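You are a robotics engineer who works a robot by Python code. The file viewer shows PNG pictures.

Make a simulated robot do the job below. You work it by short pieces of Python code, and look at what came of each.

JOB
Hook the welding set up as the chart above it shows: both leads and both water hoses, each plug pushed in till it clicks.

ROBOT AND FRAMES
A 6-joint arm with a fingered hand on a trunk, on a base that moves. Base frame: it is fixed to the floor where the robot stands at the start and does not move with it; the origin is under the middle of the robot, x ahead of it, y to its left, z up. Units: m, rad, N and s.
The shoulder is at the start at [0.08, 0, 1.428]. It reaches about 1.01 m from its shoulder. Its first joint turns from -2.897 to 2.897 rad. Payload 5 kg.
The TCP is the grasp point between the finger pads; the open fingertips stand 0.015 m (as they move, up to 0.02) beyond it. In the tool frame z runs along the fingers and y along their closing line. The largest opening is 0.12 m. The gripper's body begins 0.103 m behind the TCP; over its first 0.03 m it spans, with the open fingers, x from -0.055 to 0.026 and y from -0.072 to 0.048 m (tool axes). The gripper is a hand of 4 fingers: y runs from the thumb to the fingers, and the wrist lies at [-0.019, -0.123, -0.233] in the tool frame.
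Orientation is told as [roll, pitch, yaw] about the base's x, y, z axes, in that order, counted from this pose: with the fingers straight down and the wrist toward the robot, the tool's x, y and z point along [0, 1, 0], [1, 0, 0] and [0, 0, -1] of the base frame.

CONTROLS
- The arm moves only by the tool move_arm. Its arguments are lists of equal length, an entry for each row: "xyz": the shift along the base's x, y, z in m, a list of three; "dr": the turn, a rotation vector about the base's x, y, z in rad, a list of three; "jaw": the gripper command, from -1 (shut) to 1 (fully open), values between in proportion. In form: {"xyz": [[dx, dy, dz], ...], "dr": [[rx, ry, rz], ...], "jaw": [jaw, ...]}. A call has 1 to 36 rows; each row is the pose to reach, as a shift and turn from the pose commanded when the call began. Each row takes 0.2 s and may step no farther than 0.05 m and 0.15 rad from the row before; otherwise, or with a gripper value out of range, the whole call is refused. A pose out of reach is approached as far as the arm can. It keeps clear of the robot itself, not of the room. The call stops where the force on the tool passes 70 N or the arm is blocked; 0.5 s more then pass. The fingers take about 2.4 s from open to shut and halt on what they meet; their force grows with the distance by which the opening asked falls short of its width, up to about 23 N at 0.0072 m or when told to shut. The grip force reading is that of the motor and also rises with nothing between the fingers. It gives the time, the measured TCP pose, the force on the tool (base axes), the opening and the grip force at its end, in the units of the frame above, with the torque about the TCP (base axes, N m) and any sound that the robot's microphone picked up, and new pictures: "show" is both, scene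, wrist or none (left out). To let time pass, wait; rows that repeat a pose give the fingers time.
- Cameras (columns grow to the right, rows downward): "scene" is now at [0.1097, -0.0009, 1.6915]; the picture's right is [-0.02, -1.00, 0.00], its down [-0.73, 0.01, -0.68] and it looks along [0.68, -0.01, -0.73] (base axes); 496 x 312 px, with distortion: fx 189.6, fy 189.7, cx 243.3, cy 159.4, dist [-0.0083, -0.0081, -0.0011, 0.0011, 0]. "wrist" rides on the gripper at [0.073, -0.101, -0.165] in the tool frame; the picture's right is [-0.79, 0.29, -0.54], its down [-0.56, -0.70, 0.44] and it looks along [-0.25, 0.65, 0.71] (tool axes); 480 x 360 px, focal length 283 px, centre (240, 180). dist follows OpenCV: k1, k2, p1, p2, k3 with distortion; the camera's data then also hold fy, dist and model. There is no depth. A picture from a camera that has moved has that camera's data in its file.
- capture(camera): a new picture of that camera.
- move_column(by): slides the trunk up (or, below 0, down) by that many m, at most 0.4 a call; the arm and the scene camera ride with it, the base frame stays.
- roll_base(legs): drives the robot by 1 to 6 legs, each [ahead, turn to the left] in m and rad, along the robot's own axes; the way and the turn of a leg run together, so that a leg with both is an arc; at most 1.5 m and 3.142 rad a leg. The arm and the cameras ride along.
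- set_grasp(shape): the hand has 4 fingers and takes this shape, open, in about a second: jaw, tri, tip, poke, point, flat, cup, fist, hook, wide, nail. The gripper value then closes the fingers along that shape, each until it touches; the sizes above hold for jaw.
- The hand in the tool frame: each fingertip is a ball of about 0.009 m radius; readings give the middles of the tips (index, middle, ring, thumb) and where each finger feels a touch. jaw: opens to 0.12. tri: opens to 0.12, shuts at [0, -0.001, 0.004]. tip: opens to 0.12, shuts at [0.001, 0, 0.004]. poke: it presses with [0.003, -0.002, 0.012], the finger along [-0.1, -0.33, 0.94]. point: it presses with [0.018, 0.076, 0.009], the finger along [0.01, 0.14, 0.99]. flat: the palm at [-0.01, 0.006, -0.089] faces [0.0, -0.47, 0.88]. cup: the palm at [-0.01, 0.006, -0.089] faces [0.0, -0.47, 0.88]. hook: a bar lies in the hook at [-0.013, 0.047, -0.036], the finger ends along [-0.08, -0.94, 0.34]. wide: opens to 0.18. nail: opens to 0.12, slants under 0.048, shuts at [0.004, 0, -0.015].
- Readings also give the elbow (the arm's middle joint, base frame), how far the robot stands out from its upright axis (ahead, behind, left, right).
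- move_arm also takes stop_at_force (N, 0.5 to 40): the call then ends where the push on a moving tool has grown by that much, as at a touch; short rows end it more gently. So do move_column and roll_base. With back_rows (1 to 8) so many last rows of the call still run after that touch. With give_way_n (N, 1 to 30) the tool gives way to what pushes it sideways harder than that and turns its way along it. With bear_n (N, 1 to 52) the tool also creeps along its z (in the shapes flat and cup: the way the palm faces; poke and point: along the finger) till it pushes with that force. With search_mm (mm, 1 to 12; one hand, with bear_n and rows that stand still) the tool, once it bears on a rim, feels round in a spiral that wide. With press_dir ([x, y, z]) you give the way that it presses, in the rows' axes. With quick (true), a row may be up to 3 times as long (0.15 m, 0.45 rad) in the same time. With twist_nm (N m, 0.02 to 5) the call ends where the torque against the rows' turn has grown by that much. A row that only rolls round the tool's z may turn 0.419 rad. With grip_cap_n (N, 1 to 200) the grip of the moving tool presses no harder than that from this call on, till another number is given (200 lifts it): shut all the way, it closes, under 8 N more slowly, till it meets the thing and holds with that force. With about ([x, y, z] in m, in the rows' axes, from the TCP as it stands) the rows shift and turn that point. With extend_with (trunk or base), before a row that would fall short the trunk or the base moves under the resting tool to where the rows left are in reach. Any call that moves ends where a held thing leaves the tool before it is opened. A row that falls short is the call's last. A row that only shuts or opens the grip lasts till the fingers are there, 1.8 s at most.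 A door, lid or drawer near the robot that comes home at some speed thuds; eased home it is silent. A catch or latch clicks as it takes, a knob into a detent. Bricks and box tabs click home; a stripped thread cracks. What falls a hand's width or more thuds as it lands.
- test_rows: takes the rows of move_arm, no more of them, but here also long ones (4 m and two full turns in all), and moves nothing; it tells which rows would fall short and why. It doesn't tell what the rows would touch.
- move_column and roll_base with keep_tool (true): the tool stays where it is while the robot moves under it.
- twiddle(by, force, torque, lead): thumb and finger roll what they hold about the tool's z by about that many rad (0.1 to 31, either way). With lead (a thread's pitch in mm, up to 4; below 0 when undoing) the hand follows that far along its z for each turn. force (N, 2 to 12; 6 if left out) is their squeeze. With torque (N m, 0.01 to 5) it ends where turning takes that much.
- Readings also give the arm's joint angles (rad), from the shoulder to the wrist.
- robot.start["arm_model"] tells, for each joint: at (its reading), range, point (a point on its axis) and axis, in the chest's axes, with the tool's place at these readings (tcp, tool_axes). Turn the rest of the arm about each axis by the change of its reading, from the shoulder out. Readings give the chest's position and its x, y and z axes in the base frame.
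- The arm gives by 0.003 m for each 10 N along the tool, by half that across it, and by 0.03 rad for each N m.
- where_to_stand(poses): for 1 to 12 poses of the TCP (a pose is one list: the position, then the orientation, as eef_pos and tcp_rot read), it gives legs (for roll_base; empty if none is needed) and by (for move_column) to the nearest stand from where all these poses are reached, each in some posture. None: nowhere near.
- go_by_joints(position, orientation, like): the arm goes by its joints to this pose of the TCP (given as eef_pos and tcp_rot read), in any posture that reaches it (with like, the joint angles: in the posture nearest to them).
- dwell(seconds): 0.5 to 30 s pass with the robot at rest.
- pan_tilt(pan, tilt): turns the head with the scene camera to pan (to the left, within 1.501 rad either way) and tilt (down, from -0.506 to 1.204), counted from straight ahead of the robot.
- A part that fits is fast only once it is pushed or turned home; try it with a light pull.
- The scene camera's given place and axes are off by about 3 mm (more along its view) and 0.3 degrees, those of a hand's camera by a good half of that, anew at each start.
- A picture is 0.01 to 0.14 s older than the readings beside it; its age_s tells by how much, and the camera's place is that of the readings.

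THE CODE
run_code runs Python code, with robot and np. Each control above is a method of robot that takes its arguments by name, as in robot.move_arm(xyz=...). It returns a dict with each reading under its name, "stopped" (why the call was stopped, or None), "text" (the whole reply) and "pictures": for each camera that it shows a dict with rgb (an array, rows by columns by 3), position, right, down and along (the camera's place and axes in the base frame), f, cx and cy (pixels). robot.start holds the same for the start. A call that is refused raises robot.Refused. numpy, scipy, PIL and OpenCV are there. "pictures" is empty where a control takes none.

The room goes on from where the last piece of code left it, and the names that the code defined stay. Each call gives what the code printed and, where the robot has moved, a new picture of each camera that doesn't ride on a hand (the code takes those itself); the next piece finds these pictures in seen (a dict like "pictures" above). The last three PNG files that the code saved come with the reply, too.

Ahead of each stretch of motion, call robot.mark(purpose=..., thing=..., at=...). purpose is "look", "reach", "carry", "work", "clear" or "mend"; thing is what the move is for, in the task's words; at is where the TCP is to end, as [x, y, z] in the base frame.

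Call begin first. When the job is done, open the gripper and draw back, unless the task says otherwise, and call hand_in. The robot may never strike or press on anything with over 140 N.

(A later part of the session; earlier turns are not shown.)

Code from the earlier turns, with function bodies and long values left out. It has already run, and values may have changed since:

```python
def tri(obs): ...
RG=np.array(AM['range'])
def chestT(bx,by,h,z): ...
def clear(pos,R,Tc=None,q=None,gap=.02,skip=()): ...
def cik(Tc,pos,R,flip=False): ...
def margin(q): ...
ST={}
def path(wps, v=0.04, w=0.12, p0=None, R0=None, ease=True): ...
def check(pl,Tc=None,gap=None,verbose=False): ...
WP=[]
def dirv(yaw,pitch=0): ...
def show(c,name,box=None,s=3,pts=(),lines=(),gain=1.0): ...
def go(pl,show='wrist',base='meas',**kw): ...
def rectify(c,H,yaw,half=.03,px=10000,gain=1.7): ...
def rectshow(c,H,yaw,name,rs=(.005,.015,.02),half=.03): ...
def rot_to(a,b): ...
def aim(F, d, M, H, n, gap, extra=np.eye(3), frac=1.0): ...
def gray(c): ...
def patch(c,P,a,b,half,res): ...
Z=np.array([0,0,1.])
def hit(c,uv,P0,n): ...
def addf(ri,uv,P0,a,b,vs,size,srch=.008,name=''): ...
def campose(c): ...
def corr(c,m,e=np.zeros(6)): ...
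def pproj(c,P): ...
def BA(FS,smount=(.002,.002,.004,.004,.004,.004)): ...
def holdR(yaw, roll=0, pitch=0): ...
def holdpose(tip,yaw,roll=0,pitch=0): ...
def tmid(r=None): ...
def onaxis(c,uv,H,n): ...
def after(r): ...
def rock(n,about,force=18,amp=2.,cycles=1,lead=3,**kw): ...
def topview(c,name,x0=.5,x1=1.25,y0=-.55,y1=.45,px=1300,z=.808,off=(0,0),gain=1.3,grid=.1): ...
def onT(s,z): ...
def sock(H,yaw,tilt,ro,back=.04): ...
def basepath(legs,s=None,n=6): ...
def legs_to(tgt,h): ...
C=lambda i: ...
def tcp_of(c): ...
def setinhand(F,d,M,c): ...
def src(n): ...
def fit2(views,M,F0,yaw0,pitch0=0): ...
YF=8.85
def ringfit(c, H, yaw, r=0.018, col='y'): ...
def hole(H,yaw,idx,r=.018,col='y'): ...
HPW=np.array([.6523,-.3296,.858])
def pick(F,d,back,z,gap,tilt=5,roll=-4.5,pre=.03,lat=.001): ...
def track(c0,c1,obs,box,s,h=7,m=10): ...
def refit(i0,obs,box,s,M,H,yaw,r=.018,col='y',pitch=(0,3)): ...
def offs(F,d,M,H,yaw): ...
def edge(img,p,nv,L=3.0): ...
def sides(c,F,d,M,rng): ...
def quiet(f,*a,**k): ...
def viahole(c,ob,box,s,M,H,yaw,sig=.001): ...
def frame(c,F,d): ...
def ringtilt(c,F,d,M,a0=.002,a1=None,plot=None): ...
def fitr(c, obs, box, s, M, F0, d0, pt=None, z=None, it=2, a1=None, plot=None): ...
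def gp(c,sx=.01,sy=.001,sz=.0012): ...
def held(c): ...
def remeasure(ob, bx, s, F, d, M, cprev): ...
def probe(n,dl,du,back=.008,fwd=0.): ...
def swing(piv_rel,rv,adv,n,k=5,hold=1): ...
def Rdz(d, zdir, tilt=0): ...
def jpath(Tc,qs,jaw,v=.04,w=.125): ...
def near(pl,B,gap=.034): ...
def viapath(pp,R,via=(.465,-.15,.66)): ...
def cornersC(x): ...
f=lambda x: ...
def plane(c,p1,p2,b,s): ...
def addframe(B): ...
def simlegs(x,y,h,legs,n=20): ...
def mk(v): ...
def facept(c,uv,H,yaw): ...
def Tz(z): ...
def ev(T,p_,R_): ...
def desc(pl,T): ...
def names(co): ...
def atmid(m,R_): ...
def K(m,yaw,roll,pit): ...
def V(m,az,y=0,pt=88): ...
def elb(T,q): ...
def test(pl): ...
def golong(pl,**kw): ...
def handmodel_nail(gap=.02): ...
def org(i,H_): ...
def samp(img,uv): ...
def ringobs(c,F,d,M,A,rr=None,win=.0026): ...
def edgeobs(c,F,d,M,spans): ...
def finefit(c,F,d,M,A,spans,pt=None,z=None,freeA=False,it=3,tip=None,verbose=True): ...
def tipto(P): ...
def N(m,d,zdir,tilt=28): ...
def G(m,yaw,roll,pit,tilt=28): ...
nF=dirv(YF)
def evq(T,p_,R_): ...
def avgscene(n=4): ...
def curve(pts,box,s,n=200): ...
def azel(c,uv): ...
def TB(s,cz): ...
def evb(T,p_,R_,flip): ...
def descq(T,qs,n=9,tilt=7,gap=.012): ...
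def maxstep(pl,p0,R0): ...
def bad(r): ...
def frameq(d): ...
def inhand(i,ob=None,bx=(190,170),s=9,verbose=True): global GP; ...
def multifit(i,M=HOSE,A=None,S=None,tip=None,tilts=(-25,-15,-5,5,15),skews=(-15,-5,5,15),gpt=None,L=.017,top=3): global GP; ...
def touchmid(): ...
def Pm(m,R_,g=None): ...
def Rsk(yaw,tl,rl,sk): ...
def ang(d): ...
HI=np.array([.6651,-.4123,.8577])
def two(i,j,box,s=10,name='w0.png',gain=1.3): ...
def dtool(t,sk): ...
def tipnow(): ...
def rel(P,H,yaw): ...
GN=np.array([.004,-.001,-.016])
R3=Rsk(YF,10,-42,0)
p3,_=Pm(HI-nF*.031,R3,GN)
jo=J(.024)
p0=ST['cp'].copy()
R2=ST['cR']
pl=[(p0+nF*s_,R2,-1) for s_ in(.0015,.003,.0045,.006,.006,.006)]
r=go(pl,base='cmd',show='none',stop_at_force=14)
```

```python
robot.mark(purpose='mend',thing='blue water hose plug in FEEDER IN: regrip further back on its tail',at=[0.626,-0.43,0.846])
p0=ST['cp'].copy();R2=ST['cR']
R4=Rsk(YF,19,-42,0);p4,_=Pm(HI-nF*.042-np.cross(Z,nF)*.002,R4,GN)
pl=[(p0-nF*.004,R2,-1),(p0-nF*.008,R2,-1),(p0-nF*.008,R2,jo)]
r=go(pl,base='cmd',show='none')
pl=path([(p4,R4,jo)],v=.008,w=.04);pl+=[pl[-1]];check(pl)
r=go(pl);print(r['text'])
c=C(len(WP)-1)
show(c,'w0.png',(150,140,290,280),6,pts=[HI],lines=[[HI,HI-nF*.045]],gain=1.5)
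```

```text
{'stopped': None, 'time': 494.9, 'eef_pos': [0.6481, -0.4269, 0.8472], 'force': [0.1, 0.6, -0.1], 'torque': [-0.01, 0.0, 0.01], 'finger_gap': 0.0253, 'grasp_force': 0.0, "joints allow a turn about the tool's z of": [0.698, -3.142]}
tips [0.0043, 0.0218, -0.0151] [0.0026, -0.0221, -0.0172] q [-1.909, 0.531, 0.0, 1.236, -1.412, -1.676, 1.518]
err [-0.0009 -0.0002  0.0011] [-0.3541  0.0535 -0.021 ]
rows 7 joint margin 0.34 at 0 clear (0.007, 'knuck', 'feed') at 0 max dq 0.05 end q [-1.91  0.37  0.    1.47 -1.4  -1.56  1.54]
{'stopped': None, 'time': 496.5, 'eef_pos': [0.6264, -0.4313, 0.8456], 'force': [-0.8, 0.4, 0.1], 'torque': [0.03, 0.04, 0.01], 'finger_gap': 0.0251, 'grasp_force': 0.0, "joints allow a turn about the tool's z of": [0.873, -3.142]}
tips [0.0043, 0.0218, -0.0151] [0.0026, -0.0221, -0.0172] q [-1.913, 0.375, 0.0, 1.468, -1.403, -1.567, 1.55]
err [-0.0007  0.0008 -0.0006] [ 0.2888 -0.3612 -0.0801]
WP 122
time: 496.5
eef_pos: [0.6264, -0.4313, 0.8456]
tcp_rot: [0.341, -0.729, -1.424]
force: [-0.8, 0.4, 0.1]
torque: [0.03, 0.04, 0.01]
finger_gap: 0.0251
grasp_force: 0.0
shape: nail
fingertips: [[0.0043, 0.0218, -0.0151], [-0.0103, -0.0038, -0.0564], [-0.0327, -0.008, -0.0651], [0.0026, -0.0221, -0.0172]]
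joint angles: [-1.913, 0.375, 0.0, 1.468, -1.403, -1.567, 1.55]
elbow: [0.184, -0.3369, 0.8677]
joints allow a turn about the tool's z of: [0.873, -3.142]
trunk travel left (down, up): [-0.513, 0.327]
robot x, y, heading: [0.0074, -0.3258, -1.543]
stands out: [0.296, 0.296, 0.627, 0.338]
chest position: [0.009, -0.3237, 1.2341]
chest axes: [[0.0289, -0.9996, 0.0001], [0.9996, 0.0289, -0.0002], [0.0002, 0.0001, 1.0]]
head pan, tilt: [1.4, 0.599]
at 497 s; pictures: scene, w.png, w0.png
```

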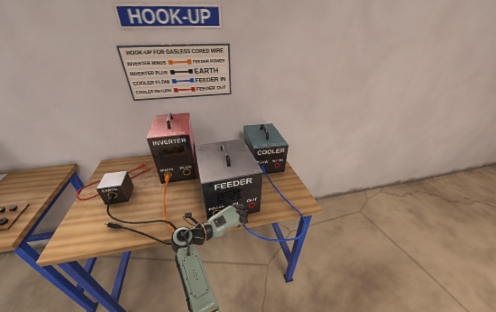

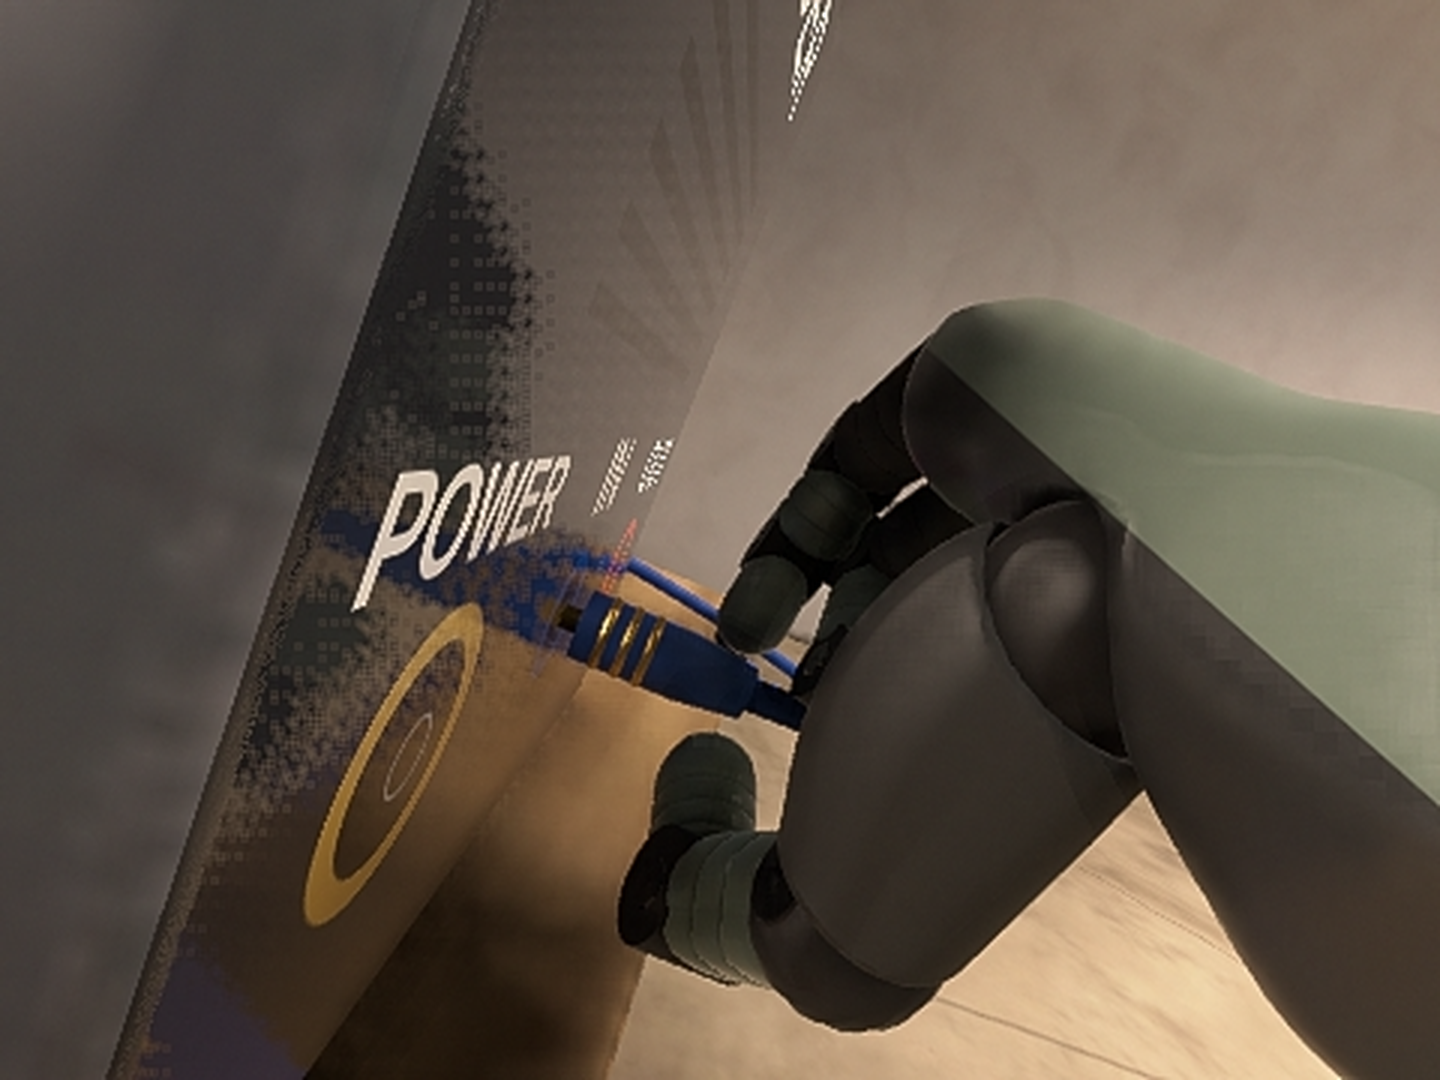

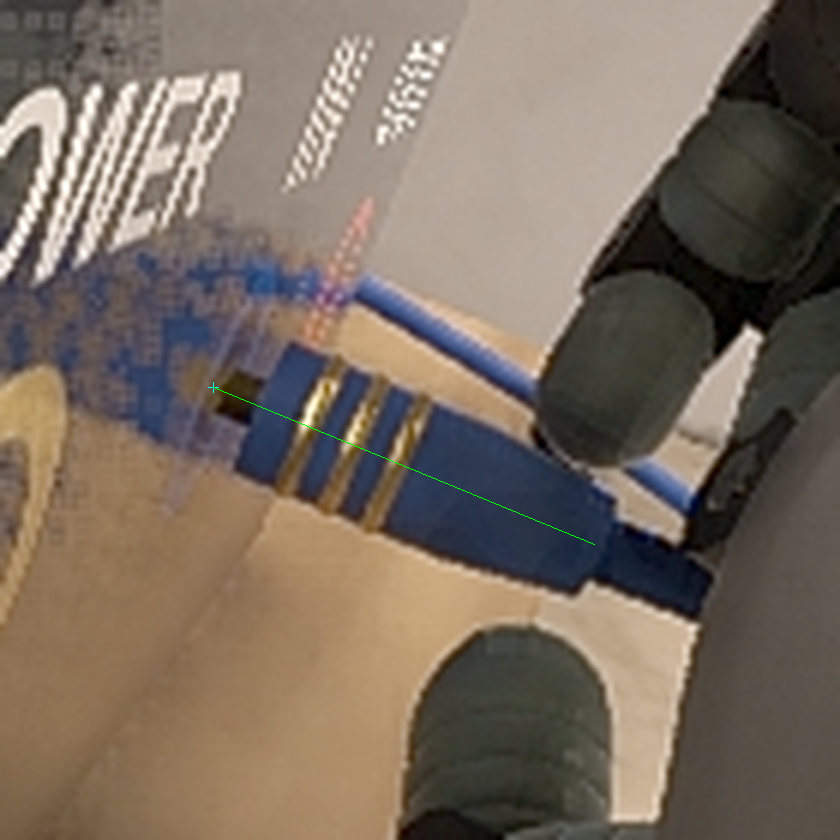

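```python
p5=ST['cp']-nF*.009;R4=ST['cR']
r=go([(ST['cp']-nF*.005,R4,jo),(p5,R4,jo),(p5,R4,-1),(p5,R4,-1)],base='cmd');print(r['text'])
c=C(len(WP)-1)
show(c,'w0.png',(150,140,290,280),6,pts=[HI],lines=[[HI,HI-nF*.045]],gain=1.5)
```

```text
{'stopped': None, 'time': 499.1, 'eef_pos': [0.6172, -0.4336, 0.8451], 'force': [-2.5, -2.0, 0.1], 'mean force': [-1.25, 0.05, 0.26], 'torque': [0.0, -0.06, 0.01], 'finger_gap': 0.0057, 'grasp_force': 12.8, 'touch': [[0.0102, 0.0068, -0.015], None, None, [0.0087, -0.0052, -0.0141]], "joints allow a turn about the tool's z of": [0.873, -3.142]}
tips [0.0055, 0.0119, -0.0148] [0.0024, -0.0109, -0.0168] q [-1.915, 0.347, 0.0, 1.508, -1.401, -1.564, 1.536]
err [-0.001  -0.0001 -0.0011] [ 0.1574 -0.2509  0.3211]
WP 123
time: 499.1
eef_pos: [0.6172, -0.4336, 0.8451]
tcp_rot: [0.338, -0.731, -1.415]
force: [-2.5, -2.0, 0.1]
mean force: [-1.25, 0.05, 0.26]
torque: [0.0, -0.06, 0.01]
finger_gap: 0.0057
grasp_force: 12.8
shape: nail
fingertips: [[0.0055, 0.0119, -0.0148], [-0.0111, -0.0052, -0.0588], [-0.0336, -0.0079, -0.0692], [0.0024, -0.0109, -0.0168]]
touch: [[0.0102, 0.0068, -0.015], -, -, [0.0087, -0.0052, -0.0141]]
joint angles: [-1.915, 0.347, 0.0, 1.508, -1.401, -1.564, 1.536]
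elbow: [0.174, -0.3415, 0.8623]
joints allow a turn about the tool's z of: [0.873, -3.142]
trunk travel left (down, up): [-0.513, 0.327]
robot x, y, heading: [0.0074, -0.3259, -1.545]
stands out: [0.296, 0.296, 0.619, 0.338]
chest position: [0.0086, -0.3239, 1.2341]
chest axes: [[0.0288, -0.9996, -0.0001], [0.9996, 0.0288, 0.0001], [-0.0001, -0.0001, 1.0]]
head pan, tilt: [1.4, 0.599]
at 499 s; pictures: scene, w.png, w0.png
```

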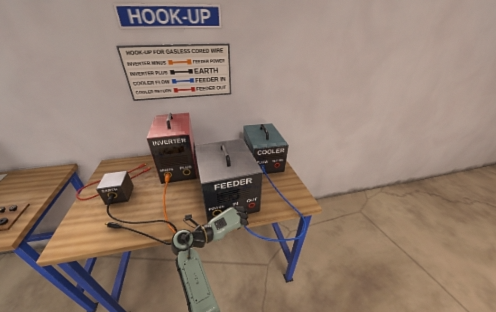

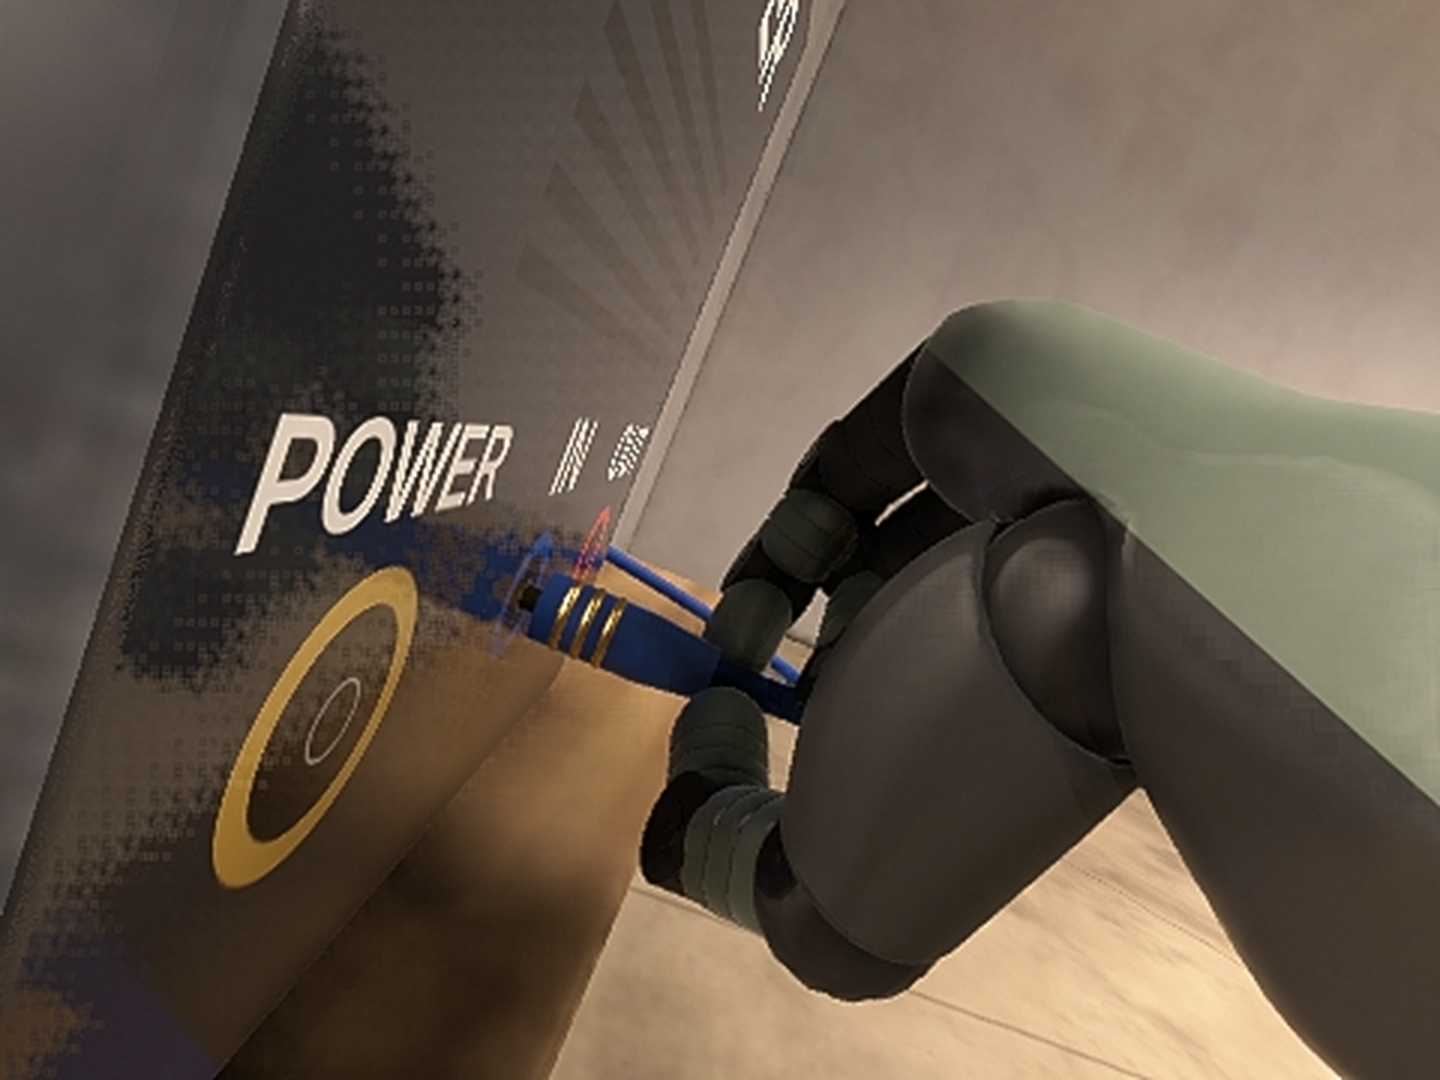

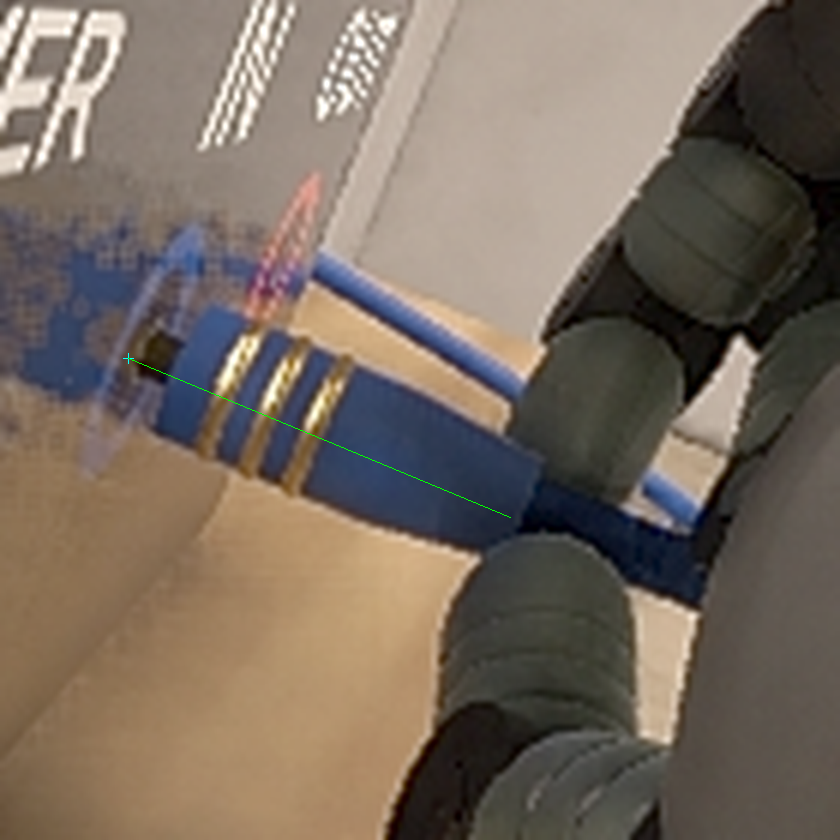

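```python
robot.mark(purpose='work',thing='blue water hose plug into FEEDER IN',at=list(map(float,ST['p']+nF*.015)))
p0=ST['cp'].copy();R2=ST['cR']
pl=[(p0+nF*s_,R2,-1) for s_ in list(np.arange(.003,.0241,.003))+[.024,.024]];check(pl)
r=go(pl,base='cmd',stop_at_force=30);print(r['text']);print(rel(ST['p']+ST['R']@GN,HI,YF))
c=C(len(WP)-1)
show(c,'w0.png',(150,140,290,280),6,pts=[HI],lines=[[HI,HI-nF*.045]],gain=1.5)
```

```text
rows 10 joint margin 0.44 at 0 clear (0.017, 'knuck', 'feed') at 7 max dq 0.01 end q [-1.91  0.41  0.    1.41 -1.4  -1.56  1.56]
{'stopped': "stopped in row 9: the force on the tool changed by as much as was asked; the commanded pose now lies on the row's line, as far along as the tool got", 'time': 501.4, 'eef_pos': [0.6294, -0.4341, 0.8454], 'force': [-11.1, -2.2, 1.2], 'torque': [0.05, -0.24, 0.03], 'finger_gap': 0.0058, 'grasp_force': 22.6, 'touch': [[0.0098, 0.007, -0.0147], None, None, [0.0035, -0.005, -0.0182]], "joints allow a turn about the tool's z of": [0.873, -3.316], 'heard': 'snap', 'stopped in row 9': "the force on the tool changed by as much as was asked; the commanded pose now lies on the row's line, as far along as the tool got"}
tips [0.0094, 0.0133, -0.0139] [-0.0026, -0.0104, -0.0191] q [-1.908, 0.377, 0.0, 1.456, -1.407, -1.557, 1.578]
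err [-0.0125 -0.0043 -0.0008] [ 0.3906 -1.5115 -0.135 ]
WP 124
time: 501.4
eef_pos: [0.6294, -0.4341, 0.8454]
tcp_rot: [0.368, -0.73, -1.443]
force: [-11.1, -2.2, 1.2]
torque: [0.05, -0.24, 0.03]
finger_gap: 0.0058
grasp_force: 22.6
shape: nail
fingertips: [[0.0094, 0.0133, -0.0139], [-0.0107, -0.0027, -0.0703], [-0.0327, -0.005, -0.0779], [-0.0026, -0.0104, -0.0191]]
touch: [[0.0098, 0.007, -0.0147], -, -, [0.0035, -0.005, -0.0182]]
joint angles: [-1.908, 0.377, 0.0, 1.456, -1.407, -1.557, 1.578]
elbow: [0.184, -0.3392, 0.8669]
joints allow a turn about the tool's z of: [0.873, -3.316]
trunk travel left (down, up): [-0.513, 0.327]
robot x, y, heading: [0.0074, -0.3258, -1.543]
stands out: [0.296, 0.296, 0.637, 0.338]
chest position: [0.005, -0.3248, 1.2324]
chest axes: [[0.0295, -0.9996, -0.0003], [0.9996, 0.0295, 0.0018], [-0.0018, -0.0004, 1.0]]
head pan, tilt: [1.4, 0.599]
heard: snap
stopped in row 9: the force on the tool changed by as much as was asked; the commanded pose now lies on the row's line, as far along as the tool got
[-0.0403 -0.0043 -0.0008]
at 501 s; pictures: scene, w.png, w0.png
```

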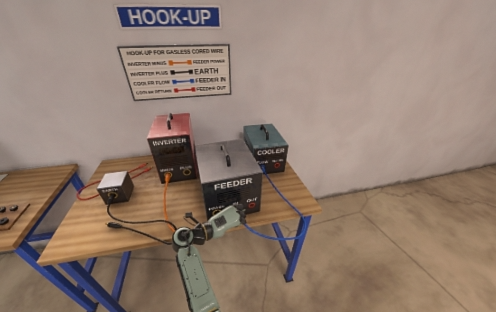

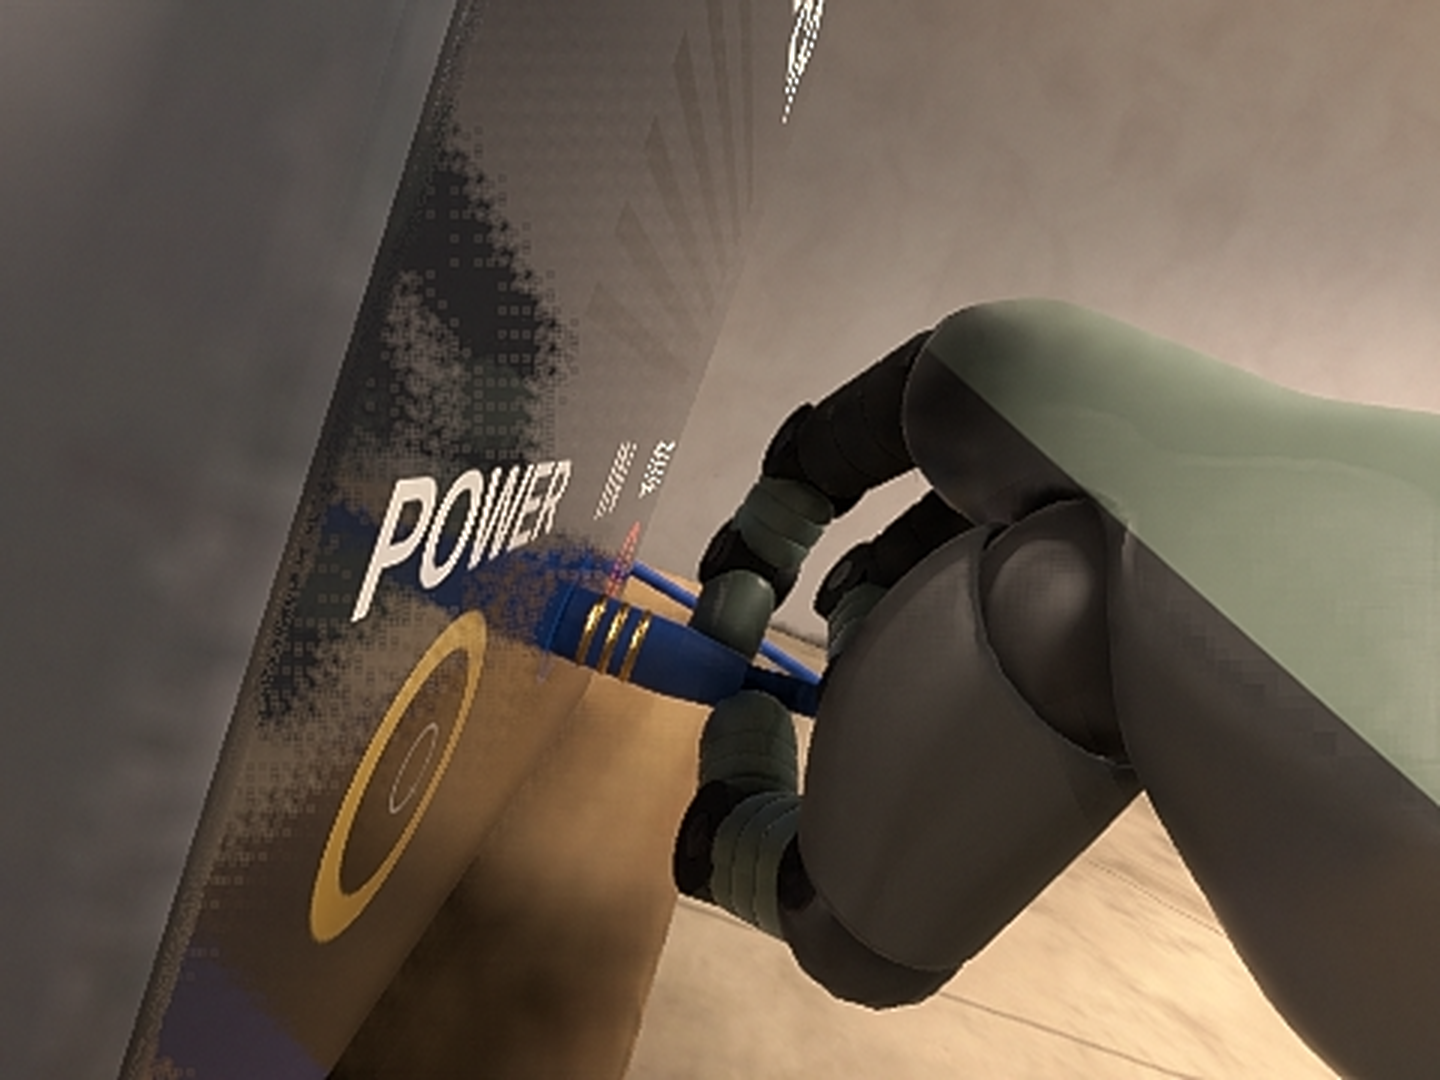

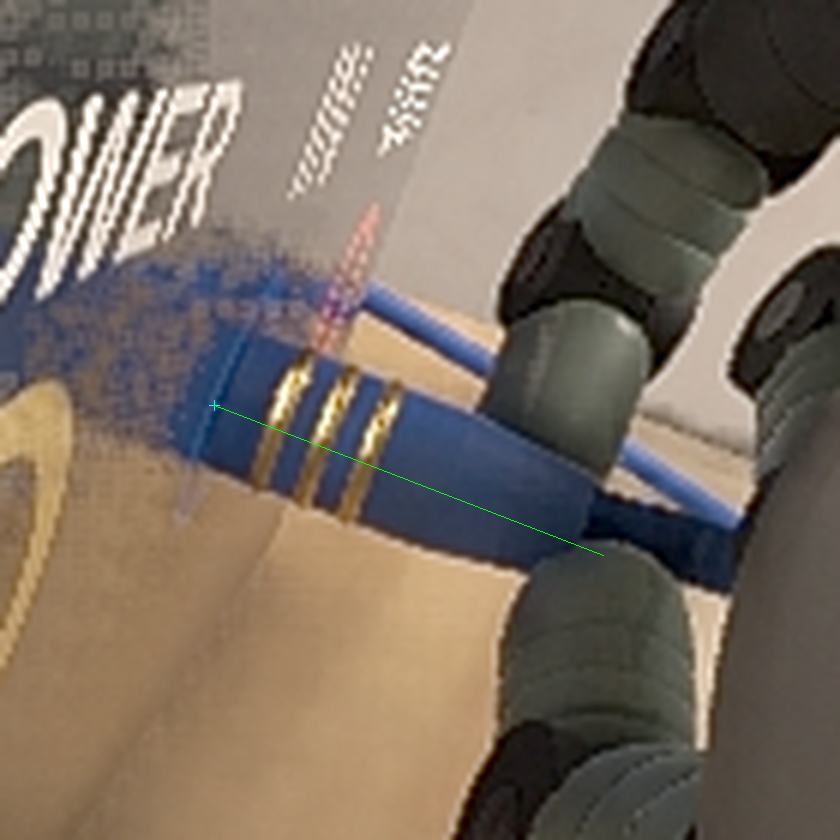

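```python
p0=ST['p'].copy();R2=R4
pl=[(p0-nF*s_+np.cross(Z,nF)*.001,R2,-1) for s_ in (.002,.004,.006,.008,.009,.009,.009)]
r=go(pl);print(r['text']);print(rel(ST['p']+ST['R']@GN,HI,YF))
c=C(len(WP)-1)
show(c,'w0.png',(150,140,290,280),6,pts=[HI],lines=[[HI,HI-nF*.045]],gain=1.5)
```

```text
{'stopped': None, 'time': 502.9, 'eef_pos': [0.6245, -0.4329, 0.8437], 'force': [4.3, -2.0, 0.9], 'mean force': [4.38, -0.89, 0.86], 'torque': [0.03, 0.0, -0.16], 'finger_gap': 0.0055, 'grasp_force': 22.8, 'touch': [[0.0057, 0.0076, -0.016], None, None, [0.0058, -0.0042, -0.0181]], "joints allow a turn about the tool's z of": [0.873, -3.142]}
tips [0.0056, 0.0116, -0.0151] [-0.0006, -0.0086, -0.0184] q [-1.911, 0.37, 0.0, 1.473, -1.4, -1.566, 1.532]
err [ 0.0041  0.0016 -0.0017] [0.0228 0.5913 0.1281]
WP 125
time: 502.9
eef_pos: [0.6245, -0.4329, 0.8437]
tcp_rot: [0.318, -0.731, -1.405]
force: [4.3, -2.0, 0.9]
mean force: [4.38, -0.89, 0.86]
torque: [0.03, 0.0, -0.16]
finger_gap: 0.0055
grasp_force: 22.8
shape: nail
fingertips: [[0.0056, 0.0116, -0.0151], [-0.0107, -0.0027, -0.0703], [-0.0327, -0.005, -0.0779], [-0.0006, -0.0086, -0.0184]]
touch: [[0.0057, 0.0076, -0.016], -, -, [0.0058, -0.0042, -0.0181]]
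joint angles: [-1.911, 0.37, 0.0, 1.473, -1.4, -1.566, 1.532]
elbow: [0.1807, -0.3367, 0.8707]
joints allow a turn about the tool's z of: [0.873, -3.142]
trunk travel left (down, up): [-0.513, 0.327]
robot x, y, heading: [0.0074, -0.3258, -1.543]
stands out: [0.296, 0.296, 0.627, 0.338]
chest position: [0.0087, -0.3247, 1.2342]
chest axes: [[0.0291, -0.9996, -0.0001], [0.9996, 0.0291, -0.0006], [0.0006, -0.0001, 1.0]]
head pan, tilt: [1.4, 0.599]
[-0.0446 -0.0024 -0.0024]
at 503 s; pictures: scene, w.png, w0.png
```

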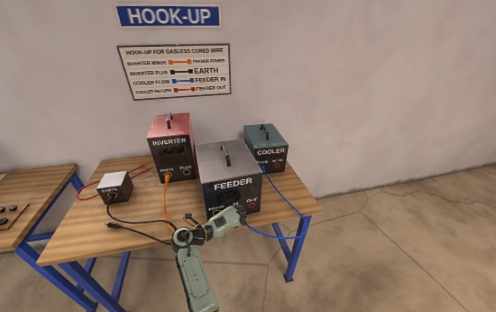

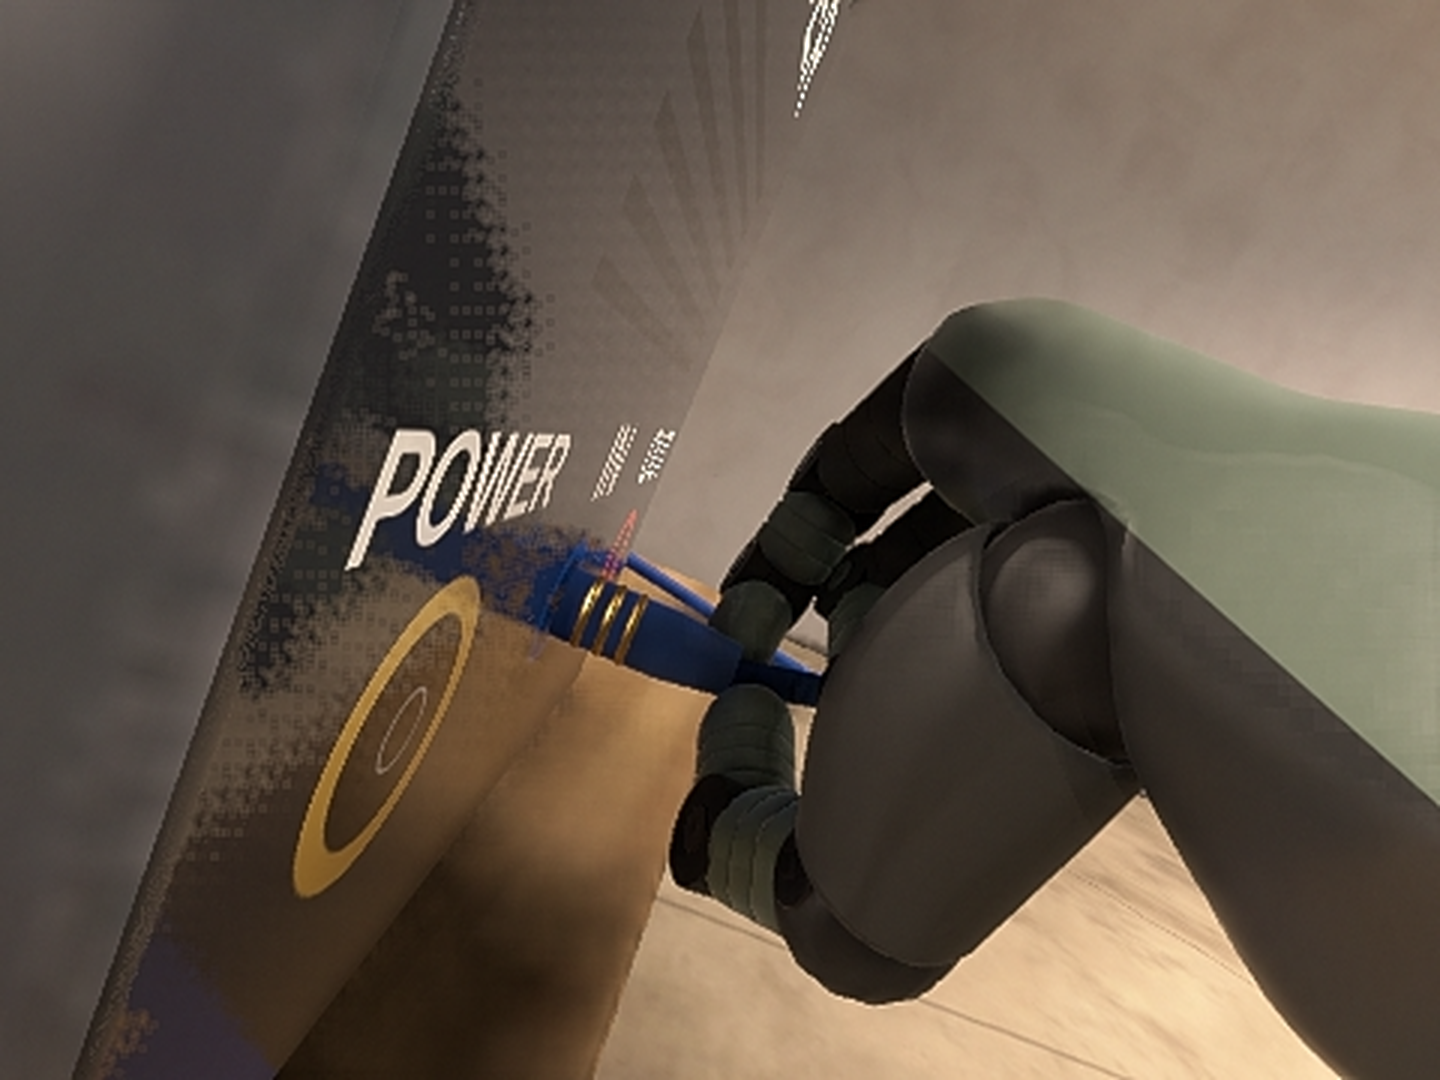

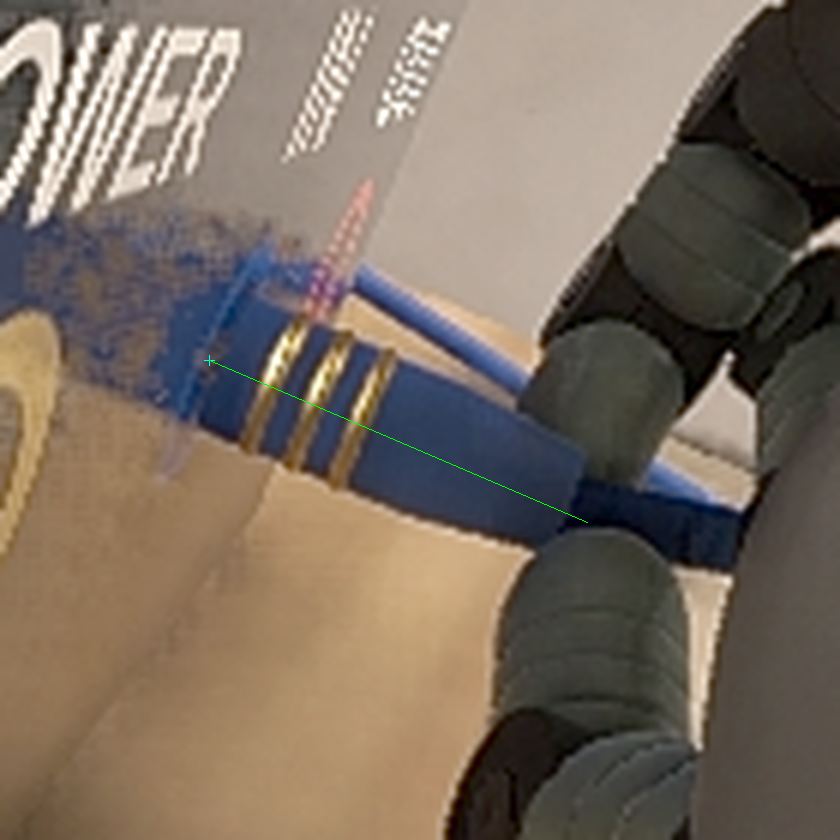

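```python
SC1=avgscene(6)
show(SC1,'s.png',(90,160,230,300),8,gain=1.2)
show(C(117),'w0.png',(20,170,110,240),10,gain=1.2)
print(SC1['position'],C(117)['position'])
```

```text
[ 0.097  -0.367   1.5163] [ 0.3761 -0.3135  1.0009]
at 503 s; pictures: s.png, w0.png
```

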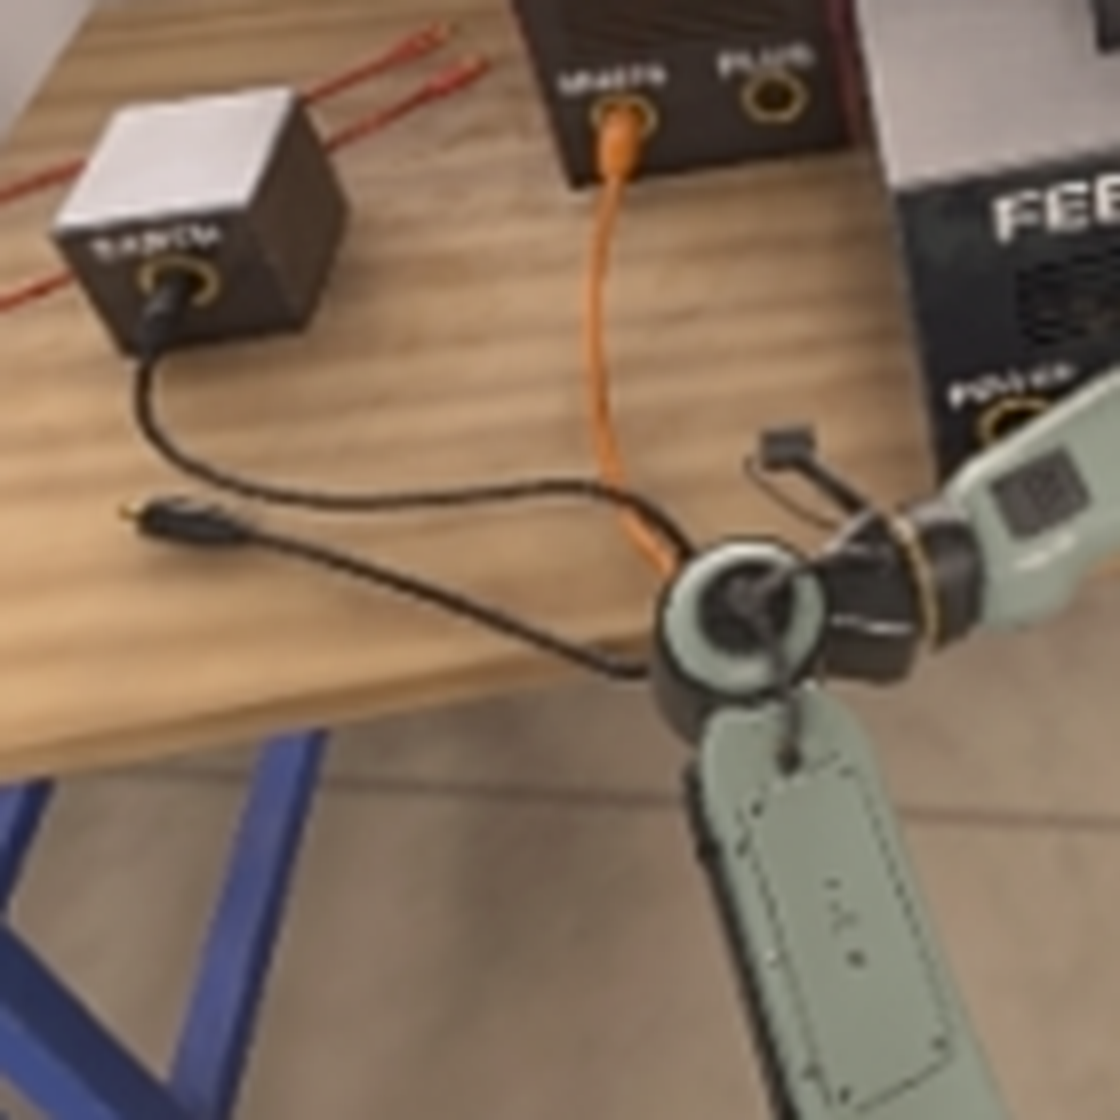

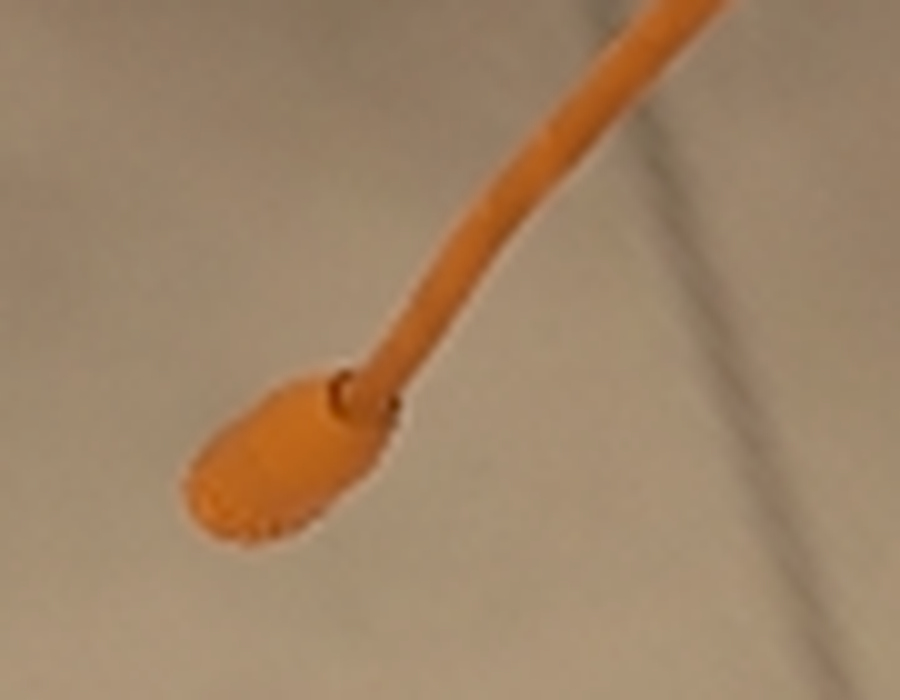

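```python
def movedcam(c,T_from,T_to):
    D=T_to@np.linalg.inv(T_from);o=dict(c);o['position']=D[:3,:3]@c['position']+D[:3,3]
    for k in('right','down','along'): o[k]=D[:3,:3]@c[k]
    return o
Told=chestT(.0227,-.8802,-1.536,1.2335)
sA=movedcam(SC1,ST['Tc'],Told)
P,e=tri([(SC1,192.0,275.8),(C(117),48,215.5),(sA,84.0,290.8)]);print(P,e)
P2,e=tri([(SC1,191.6,271.6),(C(117),56,209.5),(sA,81.3,287.8)]);print(P2,e)
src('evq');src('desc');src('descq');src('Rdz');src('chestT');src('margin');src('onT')
```

```text
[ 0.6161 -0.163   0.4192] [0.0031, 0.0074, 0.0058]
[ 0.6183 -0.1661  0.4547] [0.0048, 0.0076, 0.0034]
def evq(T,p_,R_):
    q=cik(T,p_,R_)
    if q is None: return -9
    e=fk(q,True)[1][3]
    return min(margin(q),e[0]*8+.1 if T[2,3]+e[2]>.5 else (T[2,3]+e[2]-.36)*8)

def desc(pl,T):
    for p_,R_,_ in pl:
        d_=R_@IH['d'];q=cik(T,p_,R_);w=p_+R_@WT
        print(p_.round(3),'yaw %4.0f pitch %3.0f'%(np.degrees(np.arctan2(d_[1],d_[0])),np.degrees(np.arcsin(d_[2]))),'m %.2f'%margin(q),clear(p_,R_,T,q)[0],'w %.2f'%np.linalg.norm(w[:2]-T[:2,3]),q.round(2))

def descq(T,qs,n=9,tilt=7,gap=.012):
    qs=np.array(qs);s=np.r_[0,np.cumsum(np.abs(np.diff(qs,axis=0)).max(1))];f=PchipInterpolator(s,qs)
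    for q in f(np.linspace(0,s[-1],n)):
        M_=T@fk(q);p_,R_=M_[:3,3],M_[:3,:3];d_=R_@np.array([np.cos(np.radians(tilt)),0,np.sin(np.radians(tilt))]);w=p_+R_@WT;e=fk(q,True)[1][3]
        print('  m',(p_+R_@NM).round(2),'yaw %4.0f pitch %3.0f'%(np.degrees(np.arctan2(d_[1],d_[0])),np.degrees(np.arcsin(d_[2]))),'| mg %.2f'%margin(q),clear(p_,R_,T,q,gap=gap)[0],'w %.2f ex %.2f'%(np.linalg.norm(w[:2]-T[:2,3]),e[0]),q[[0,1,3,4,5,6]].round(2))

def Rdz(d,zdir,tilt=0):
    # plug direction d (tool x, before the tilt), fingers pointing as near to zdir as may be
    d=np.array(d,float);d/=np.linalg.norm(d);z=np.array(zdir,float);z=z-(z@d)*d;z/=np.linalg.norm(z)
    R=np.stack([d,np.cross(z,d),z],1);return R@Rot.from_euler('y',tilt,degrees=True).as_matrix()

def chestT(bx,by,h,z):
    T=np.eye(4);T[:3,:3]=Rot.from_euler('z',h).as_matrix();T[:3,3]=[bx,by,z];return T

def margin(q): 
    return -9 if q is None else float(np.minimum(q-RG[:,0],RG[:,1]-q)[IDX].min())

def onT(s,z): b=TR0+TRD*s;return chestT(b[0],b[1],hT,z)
at 503 s; pictures: none, as the robot has not moved
```

```python
print(RG)
OR2=np.array([.616,-.163,.405])
b0n=np.array([.0074,-.3258]);hbn=-1.543;bdn=np.array([-np.cos(hbn),-np.sin(hbn)])
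def TN(s,cz): b=b0n+bdn*s;return chestT(b[0],b[1],hbn,cz)
for s in(-.1,0,.15,.3):
  for cz in(.78,.9,1.0):
    T=TN(s,cz);o=[]
    for az in(-75,-60,-45,-30,-15,0,15,30,45):
        p_,R_=N(OR2,(0,0,-1),dirv(az),8)
        o.append('%4.2f/%4.2f'%(max(-1,margin(cik(T,p_,R_))),max(-1,margin(cik(T,p_,R_,True)))))
    print(s,cz,' '.join(o))
print('POWER')
for s in(-.1,0,.15,.3):
  for cz in(1.1,1.235,1.35,1.45):
    T=TN(s,cz);o=[]
    for rl in(-50,-40,-30,-20,-10,0):
        p_,R_=G(HPW-nF*.025,YF,rl,0,12)
        o.append('%4.2f/%4.2f'%(max(-1,margin(cik(T,p_,R_))),max(-1,margin(cik(T,p_,R_,True)))))
    print(s,cz,' '.join(o))
for rl in(-50,-40,-30,-20,-10,0):
    p_,R_=G(HPW-nF*.025,YF,rl,0,12);print(rl,clear(p_,R_))
```

```text
[[-2.8623  2.8623]
 [-1.1519  2.1642]
 [ 0.      0.    ]
 [ 0.0349  2.5656]
 [-2.8623  2.8623]
 [-2.0071  2.0071]
 [-3.002   3.002 ]]
-0.1 0.78 0.43/0.13 0.45/-0.10 0.48/0.09 0.56/0.33 0.67/0.29 0.81/0.04 0.63/0.67 0.36/0.96 0.19/0.73
-0.1 0.9 -1.00/-1.00 -1.00/-1.00 0.48/0.08 0.56/-0.08 0.67/0.04 0.49/0.73 0.06/0.95 -0.07/1.06 -0.07/0.78
-0.1 1.0 -1.00/-1.00 -1.00/-1.00 -1.00/-1.00 0.56/0.56 0.49/0.67 0.22/0.81 0.33/0.83 0.31/0.58 -1.00/-1.00
0 0.78 0.55/-0.11 0.57/0.06 0.63/0.25 0.73/0.56 0.74/-0.14 0.74/0.41 0.50/0.83 0.31/0.84 0.17/0.55
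0 0.9 0.42/0.32 0.57/0.06 0.63/-0.08 0.73/-0.04 0.87/0.23 0.23/0.98 0.04/1.15 -0.07/0.90 -0.08/0.60
0 1.0 -1.00/-1.00 -1.00/-1.00 0.63/0.43 0.73/0.48 0.01/0.87 0.36/1.02 0.17/0.94 0.22/0.69 -1.00/-1.00
0.15 0.78 0.76/0.09 0.82/0.25 0.72/0.51 0.65/-0.02 0.64/0.32 0.54/0.71 0.36/0.84 0.23/0.56 0.10/0.30
0.15 0.9 0.77/0.01 0.82/-0.11 0.92/-0.03 0.97/0.49 0.32/0.90 0.08/1.04 -0.02/0.91 -0.13/0.60 0.01/0.34
0.15 1.0 0.43/0.43 0.82/0.34 0.92/0.38 0.30/0.96 0.36/1.18 0.12/1.10 0.13/0.92 0.27/0.54 -1.00/-1.00
0.3 0.78 0.88/0.24 0.73/0.49 0.65/0.04 0.64/0.27 0.56/0.70 0.37/0.83 0.24/0.57 0.12/0.31 -0.06/0.08
0.3 0.9 1.06/-0.10 1.06/-0.05 0.98/0.46 0.36/0.87 0.09/1.03 -0.02/0.93 -0.12/0.62 -0.01/0.36 -1.00/-1.00
0.3 1.0 0.86/0.34 0.99/0.37 0.40/0.86 0.40/1.19 0.13/1.11 0.13/0.93 0.26/0.58 -1.00/-1.00 -1.00/-1.00
POWER
-0.1 1.1 0.10/0.10 0.06/0.06 0.01/0.01 -0.05/-0.05 -0.11/-0.11 -0.18/-0.18
-0.1 1.235 0.10/0.10 0.11/0.11 0.10/0.10 0.08/0.08 0.05/0.05 0.02/0.02
-0.1 1.35 -1.00/-1.00 -1.00/-1.00 0.25/0.25 0.24/0.24 0.24/0.24 0.23/0.23
-0.1 1.45 -1.00/-1.00 -1.00/-1.00 -1.00/-1.00 -1.00/-1.00 0.48/0.48 0.47/0.39
0 1.1 0.23/0.23 0.17/0.17 0.10/0.10 0.02/0.02 -0.07/-0.07 -0.15/-0.15
0 1.235 0.23/0.23 0.22/0.22 0.19/0.19 0.15/0.15 0.10/0.10 0.05/0.05
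0 1.35 0.27/0.27 0.30/0.30 0.31/0.31 0.31/0.31 0.29/0.29 0.27/0.27
0 1.45 -1.00/-1.00 -1.00/-1.00 -1.00/-1.00 0.49/0.49 0.50/0.50 0.50/0.39
0.15 1.1 0.45/0.45 0.36/0.36 0.26/0.26 0.15/0.15 0.04/0.04 -0.07/-0.07
0.15 1.235 0.47/0.47 0.44/0.44 0.38/0.38 0.32/0.32 0.24/0.24 0.16/0.16
0.15 1.35 0.49/0.49 0.51/0.51 0.51/0.51 0.48/0.48 0.44/0.44 0.40/0.34
0.15 1.45 -1.00/-1.00 0.49/0.49 0.63/0.63 0.65/0.65 0.64/0.55 0.63/0.36
0.3 1.1 0.69/0.69 0.57/0.57 0.44/0.44 0.31/0.31 0.18/0.18 0.06/0.06
0.3 1.235 0.75/0.75 0.69/0.69 0.61/0.61 0.52/0.52 0.41/0.41 0.31/0.25
0.3 1.35 0.76/0.76 0.78/0.78 0.76/0.76 0.71/0.64 0.64/0.44 0.56/0.25
0.3 1.45 -1.00/-1.00 0.63/0.63 0.85/0.85 0.89/0.73 0.86/0.50 0.80/0.29
-50 [(0.013, 'knuck', 'feed'), (0.058, 'cam', 'table')]
-40 [(0.013, 'knuck', 'feed'), (0.076, 'curl', 'table')]
-30 [(0.013, 'knuck', 'feed'), (0.08, 'knuck', 'table')]
-20 [(0.013, 'knuck', 'feed'), (0.075, 'knuck', 'table')]
-10 [(0.013, 'knuck', 'feed'), (0.069, 'knuck', 'table')]
0 [(0.013, 'knuck', 'feed'), (0.063, 'knuck', 'table')]
at 503 s; pictures: none, as the robot has not moved
```

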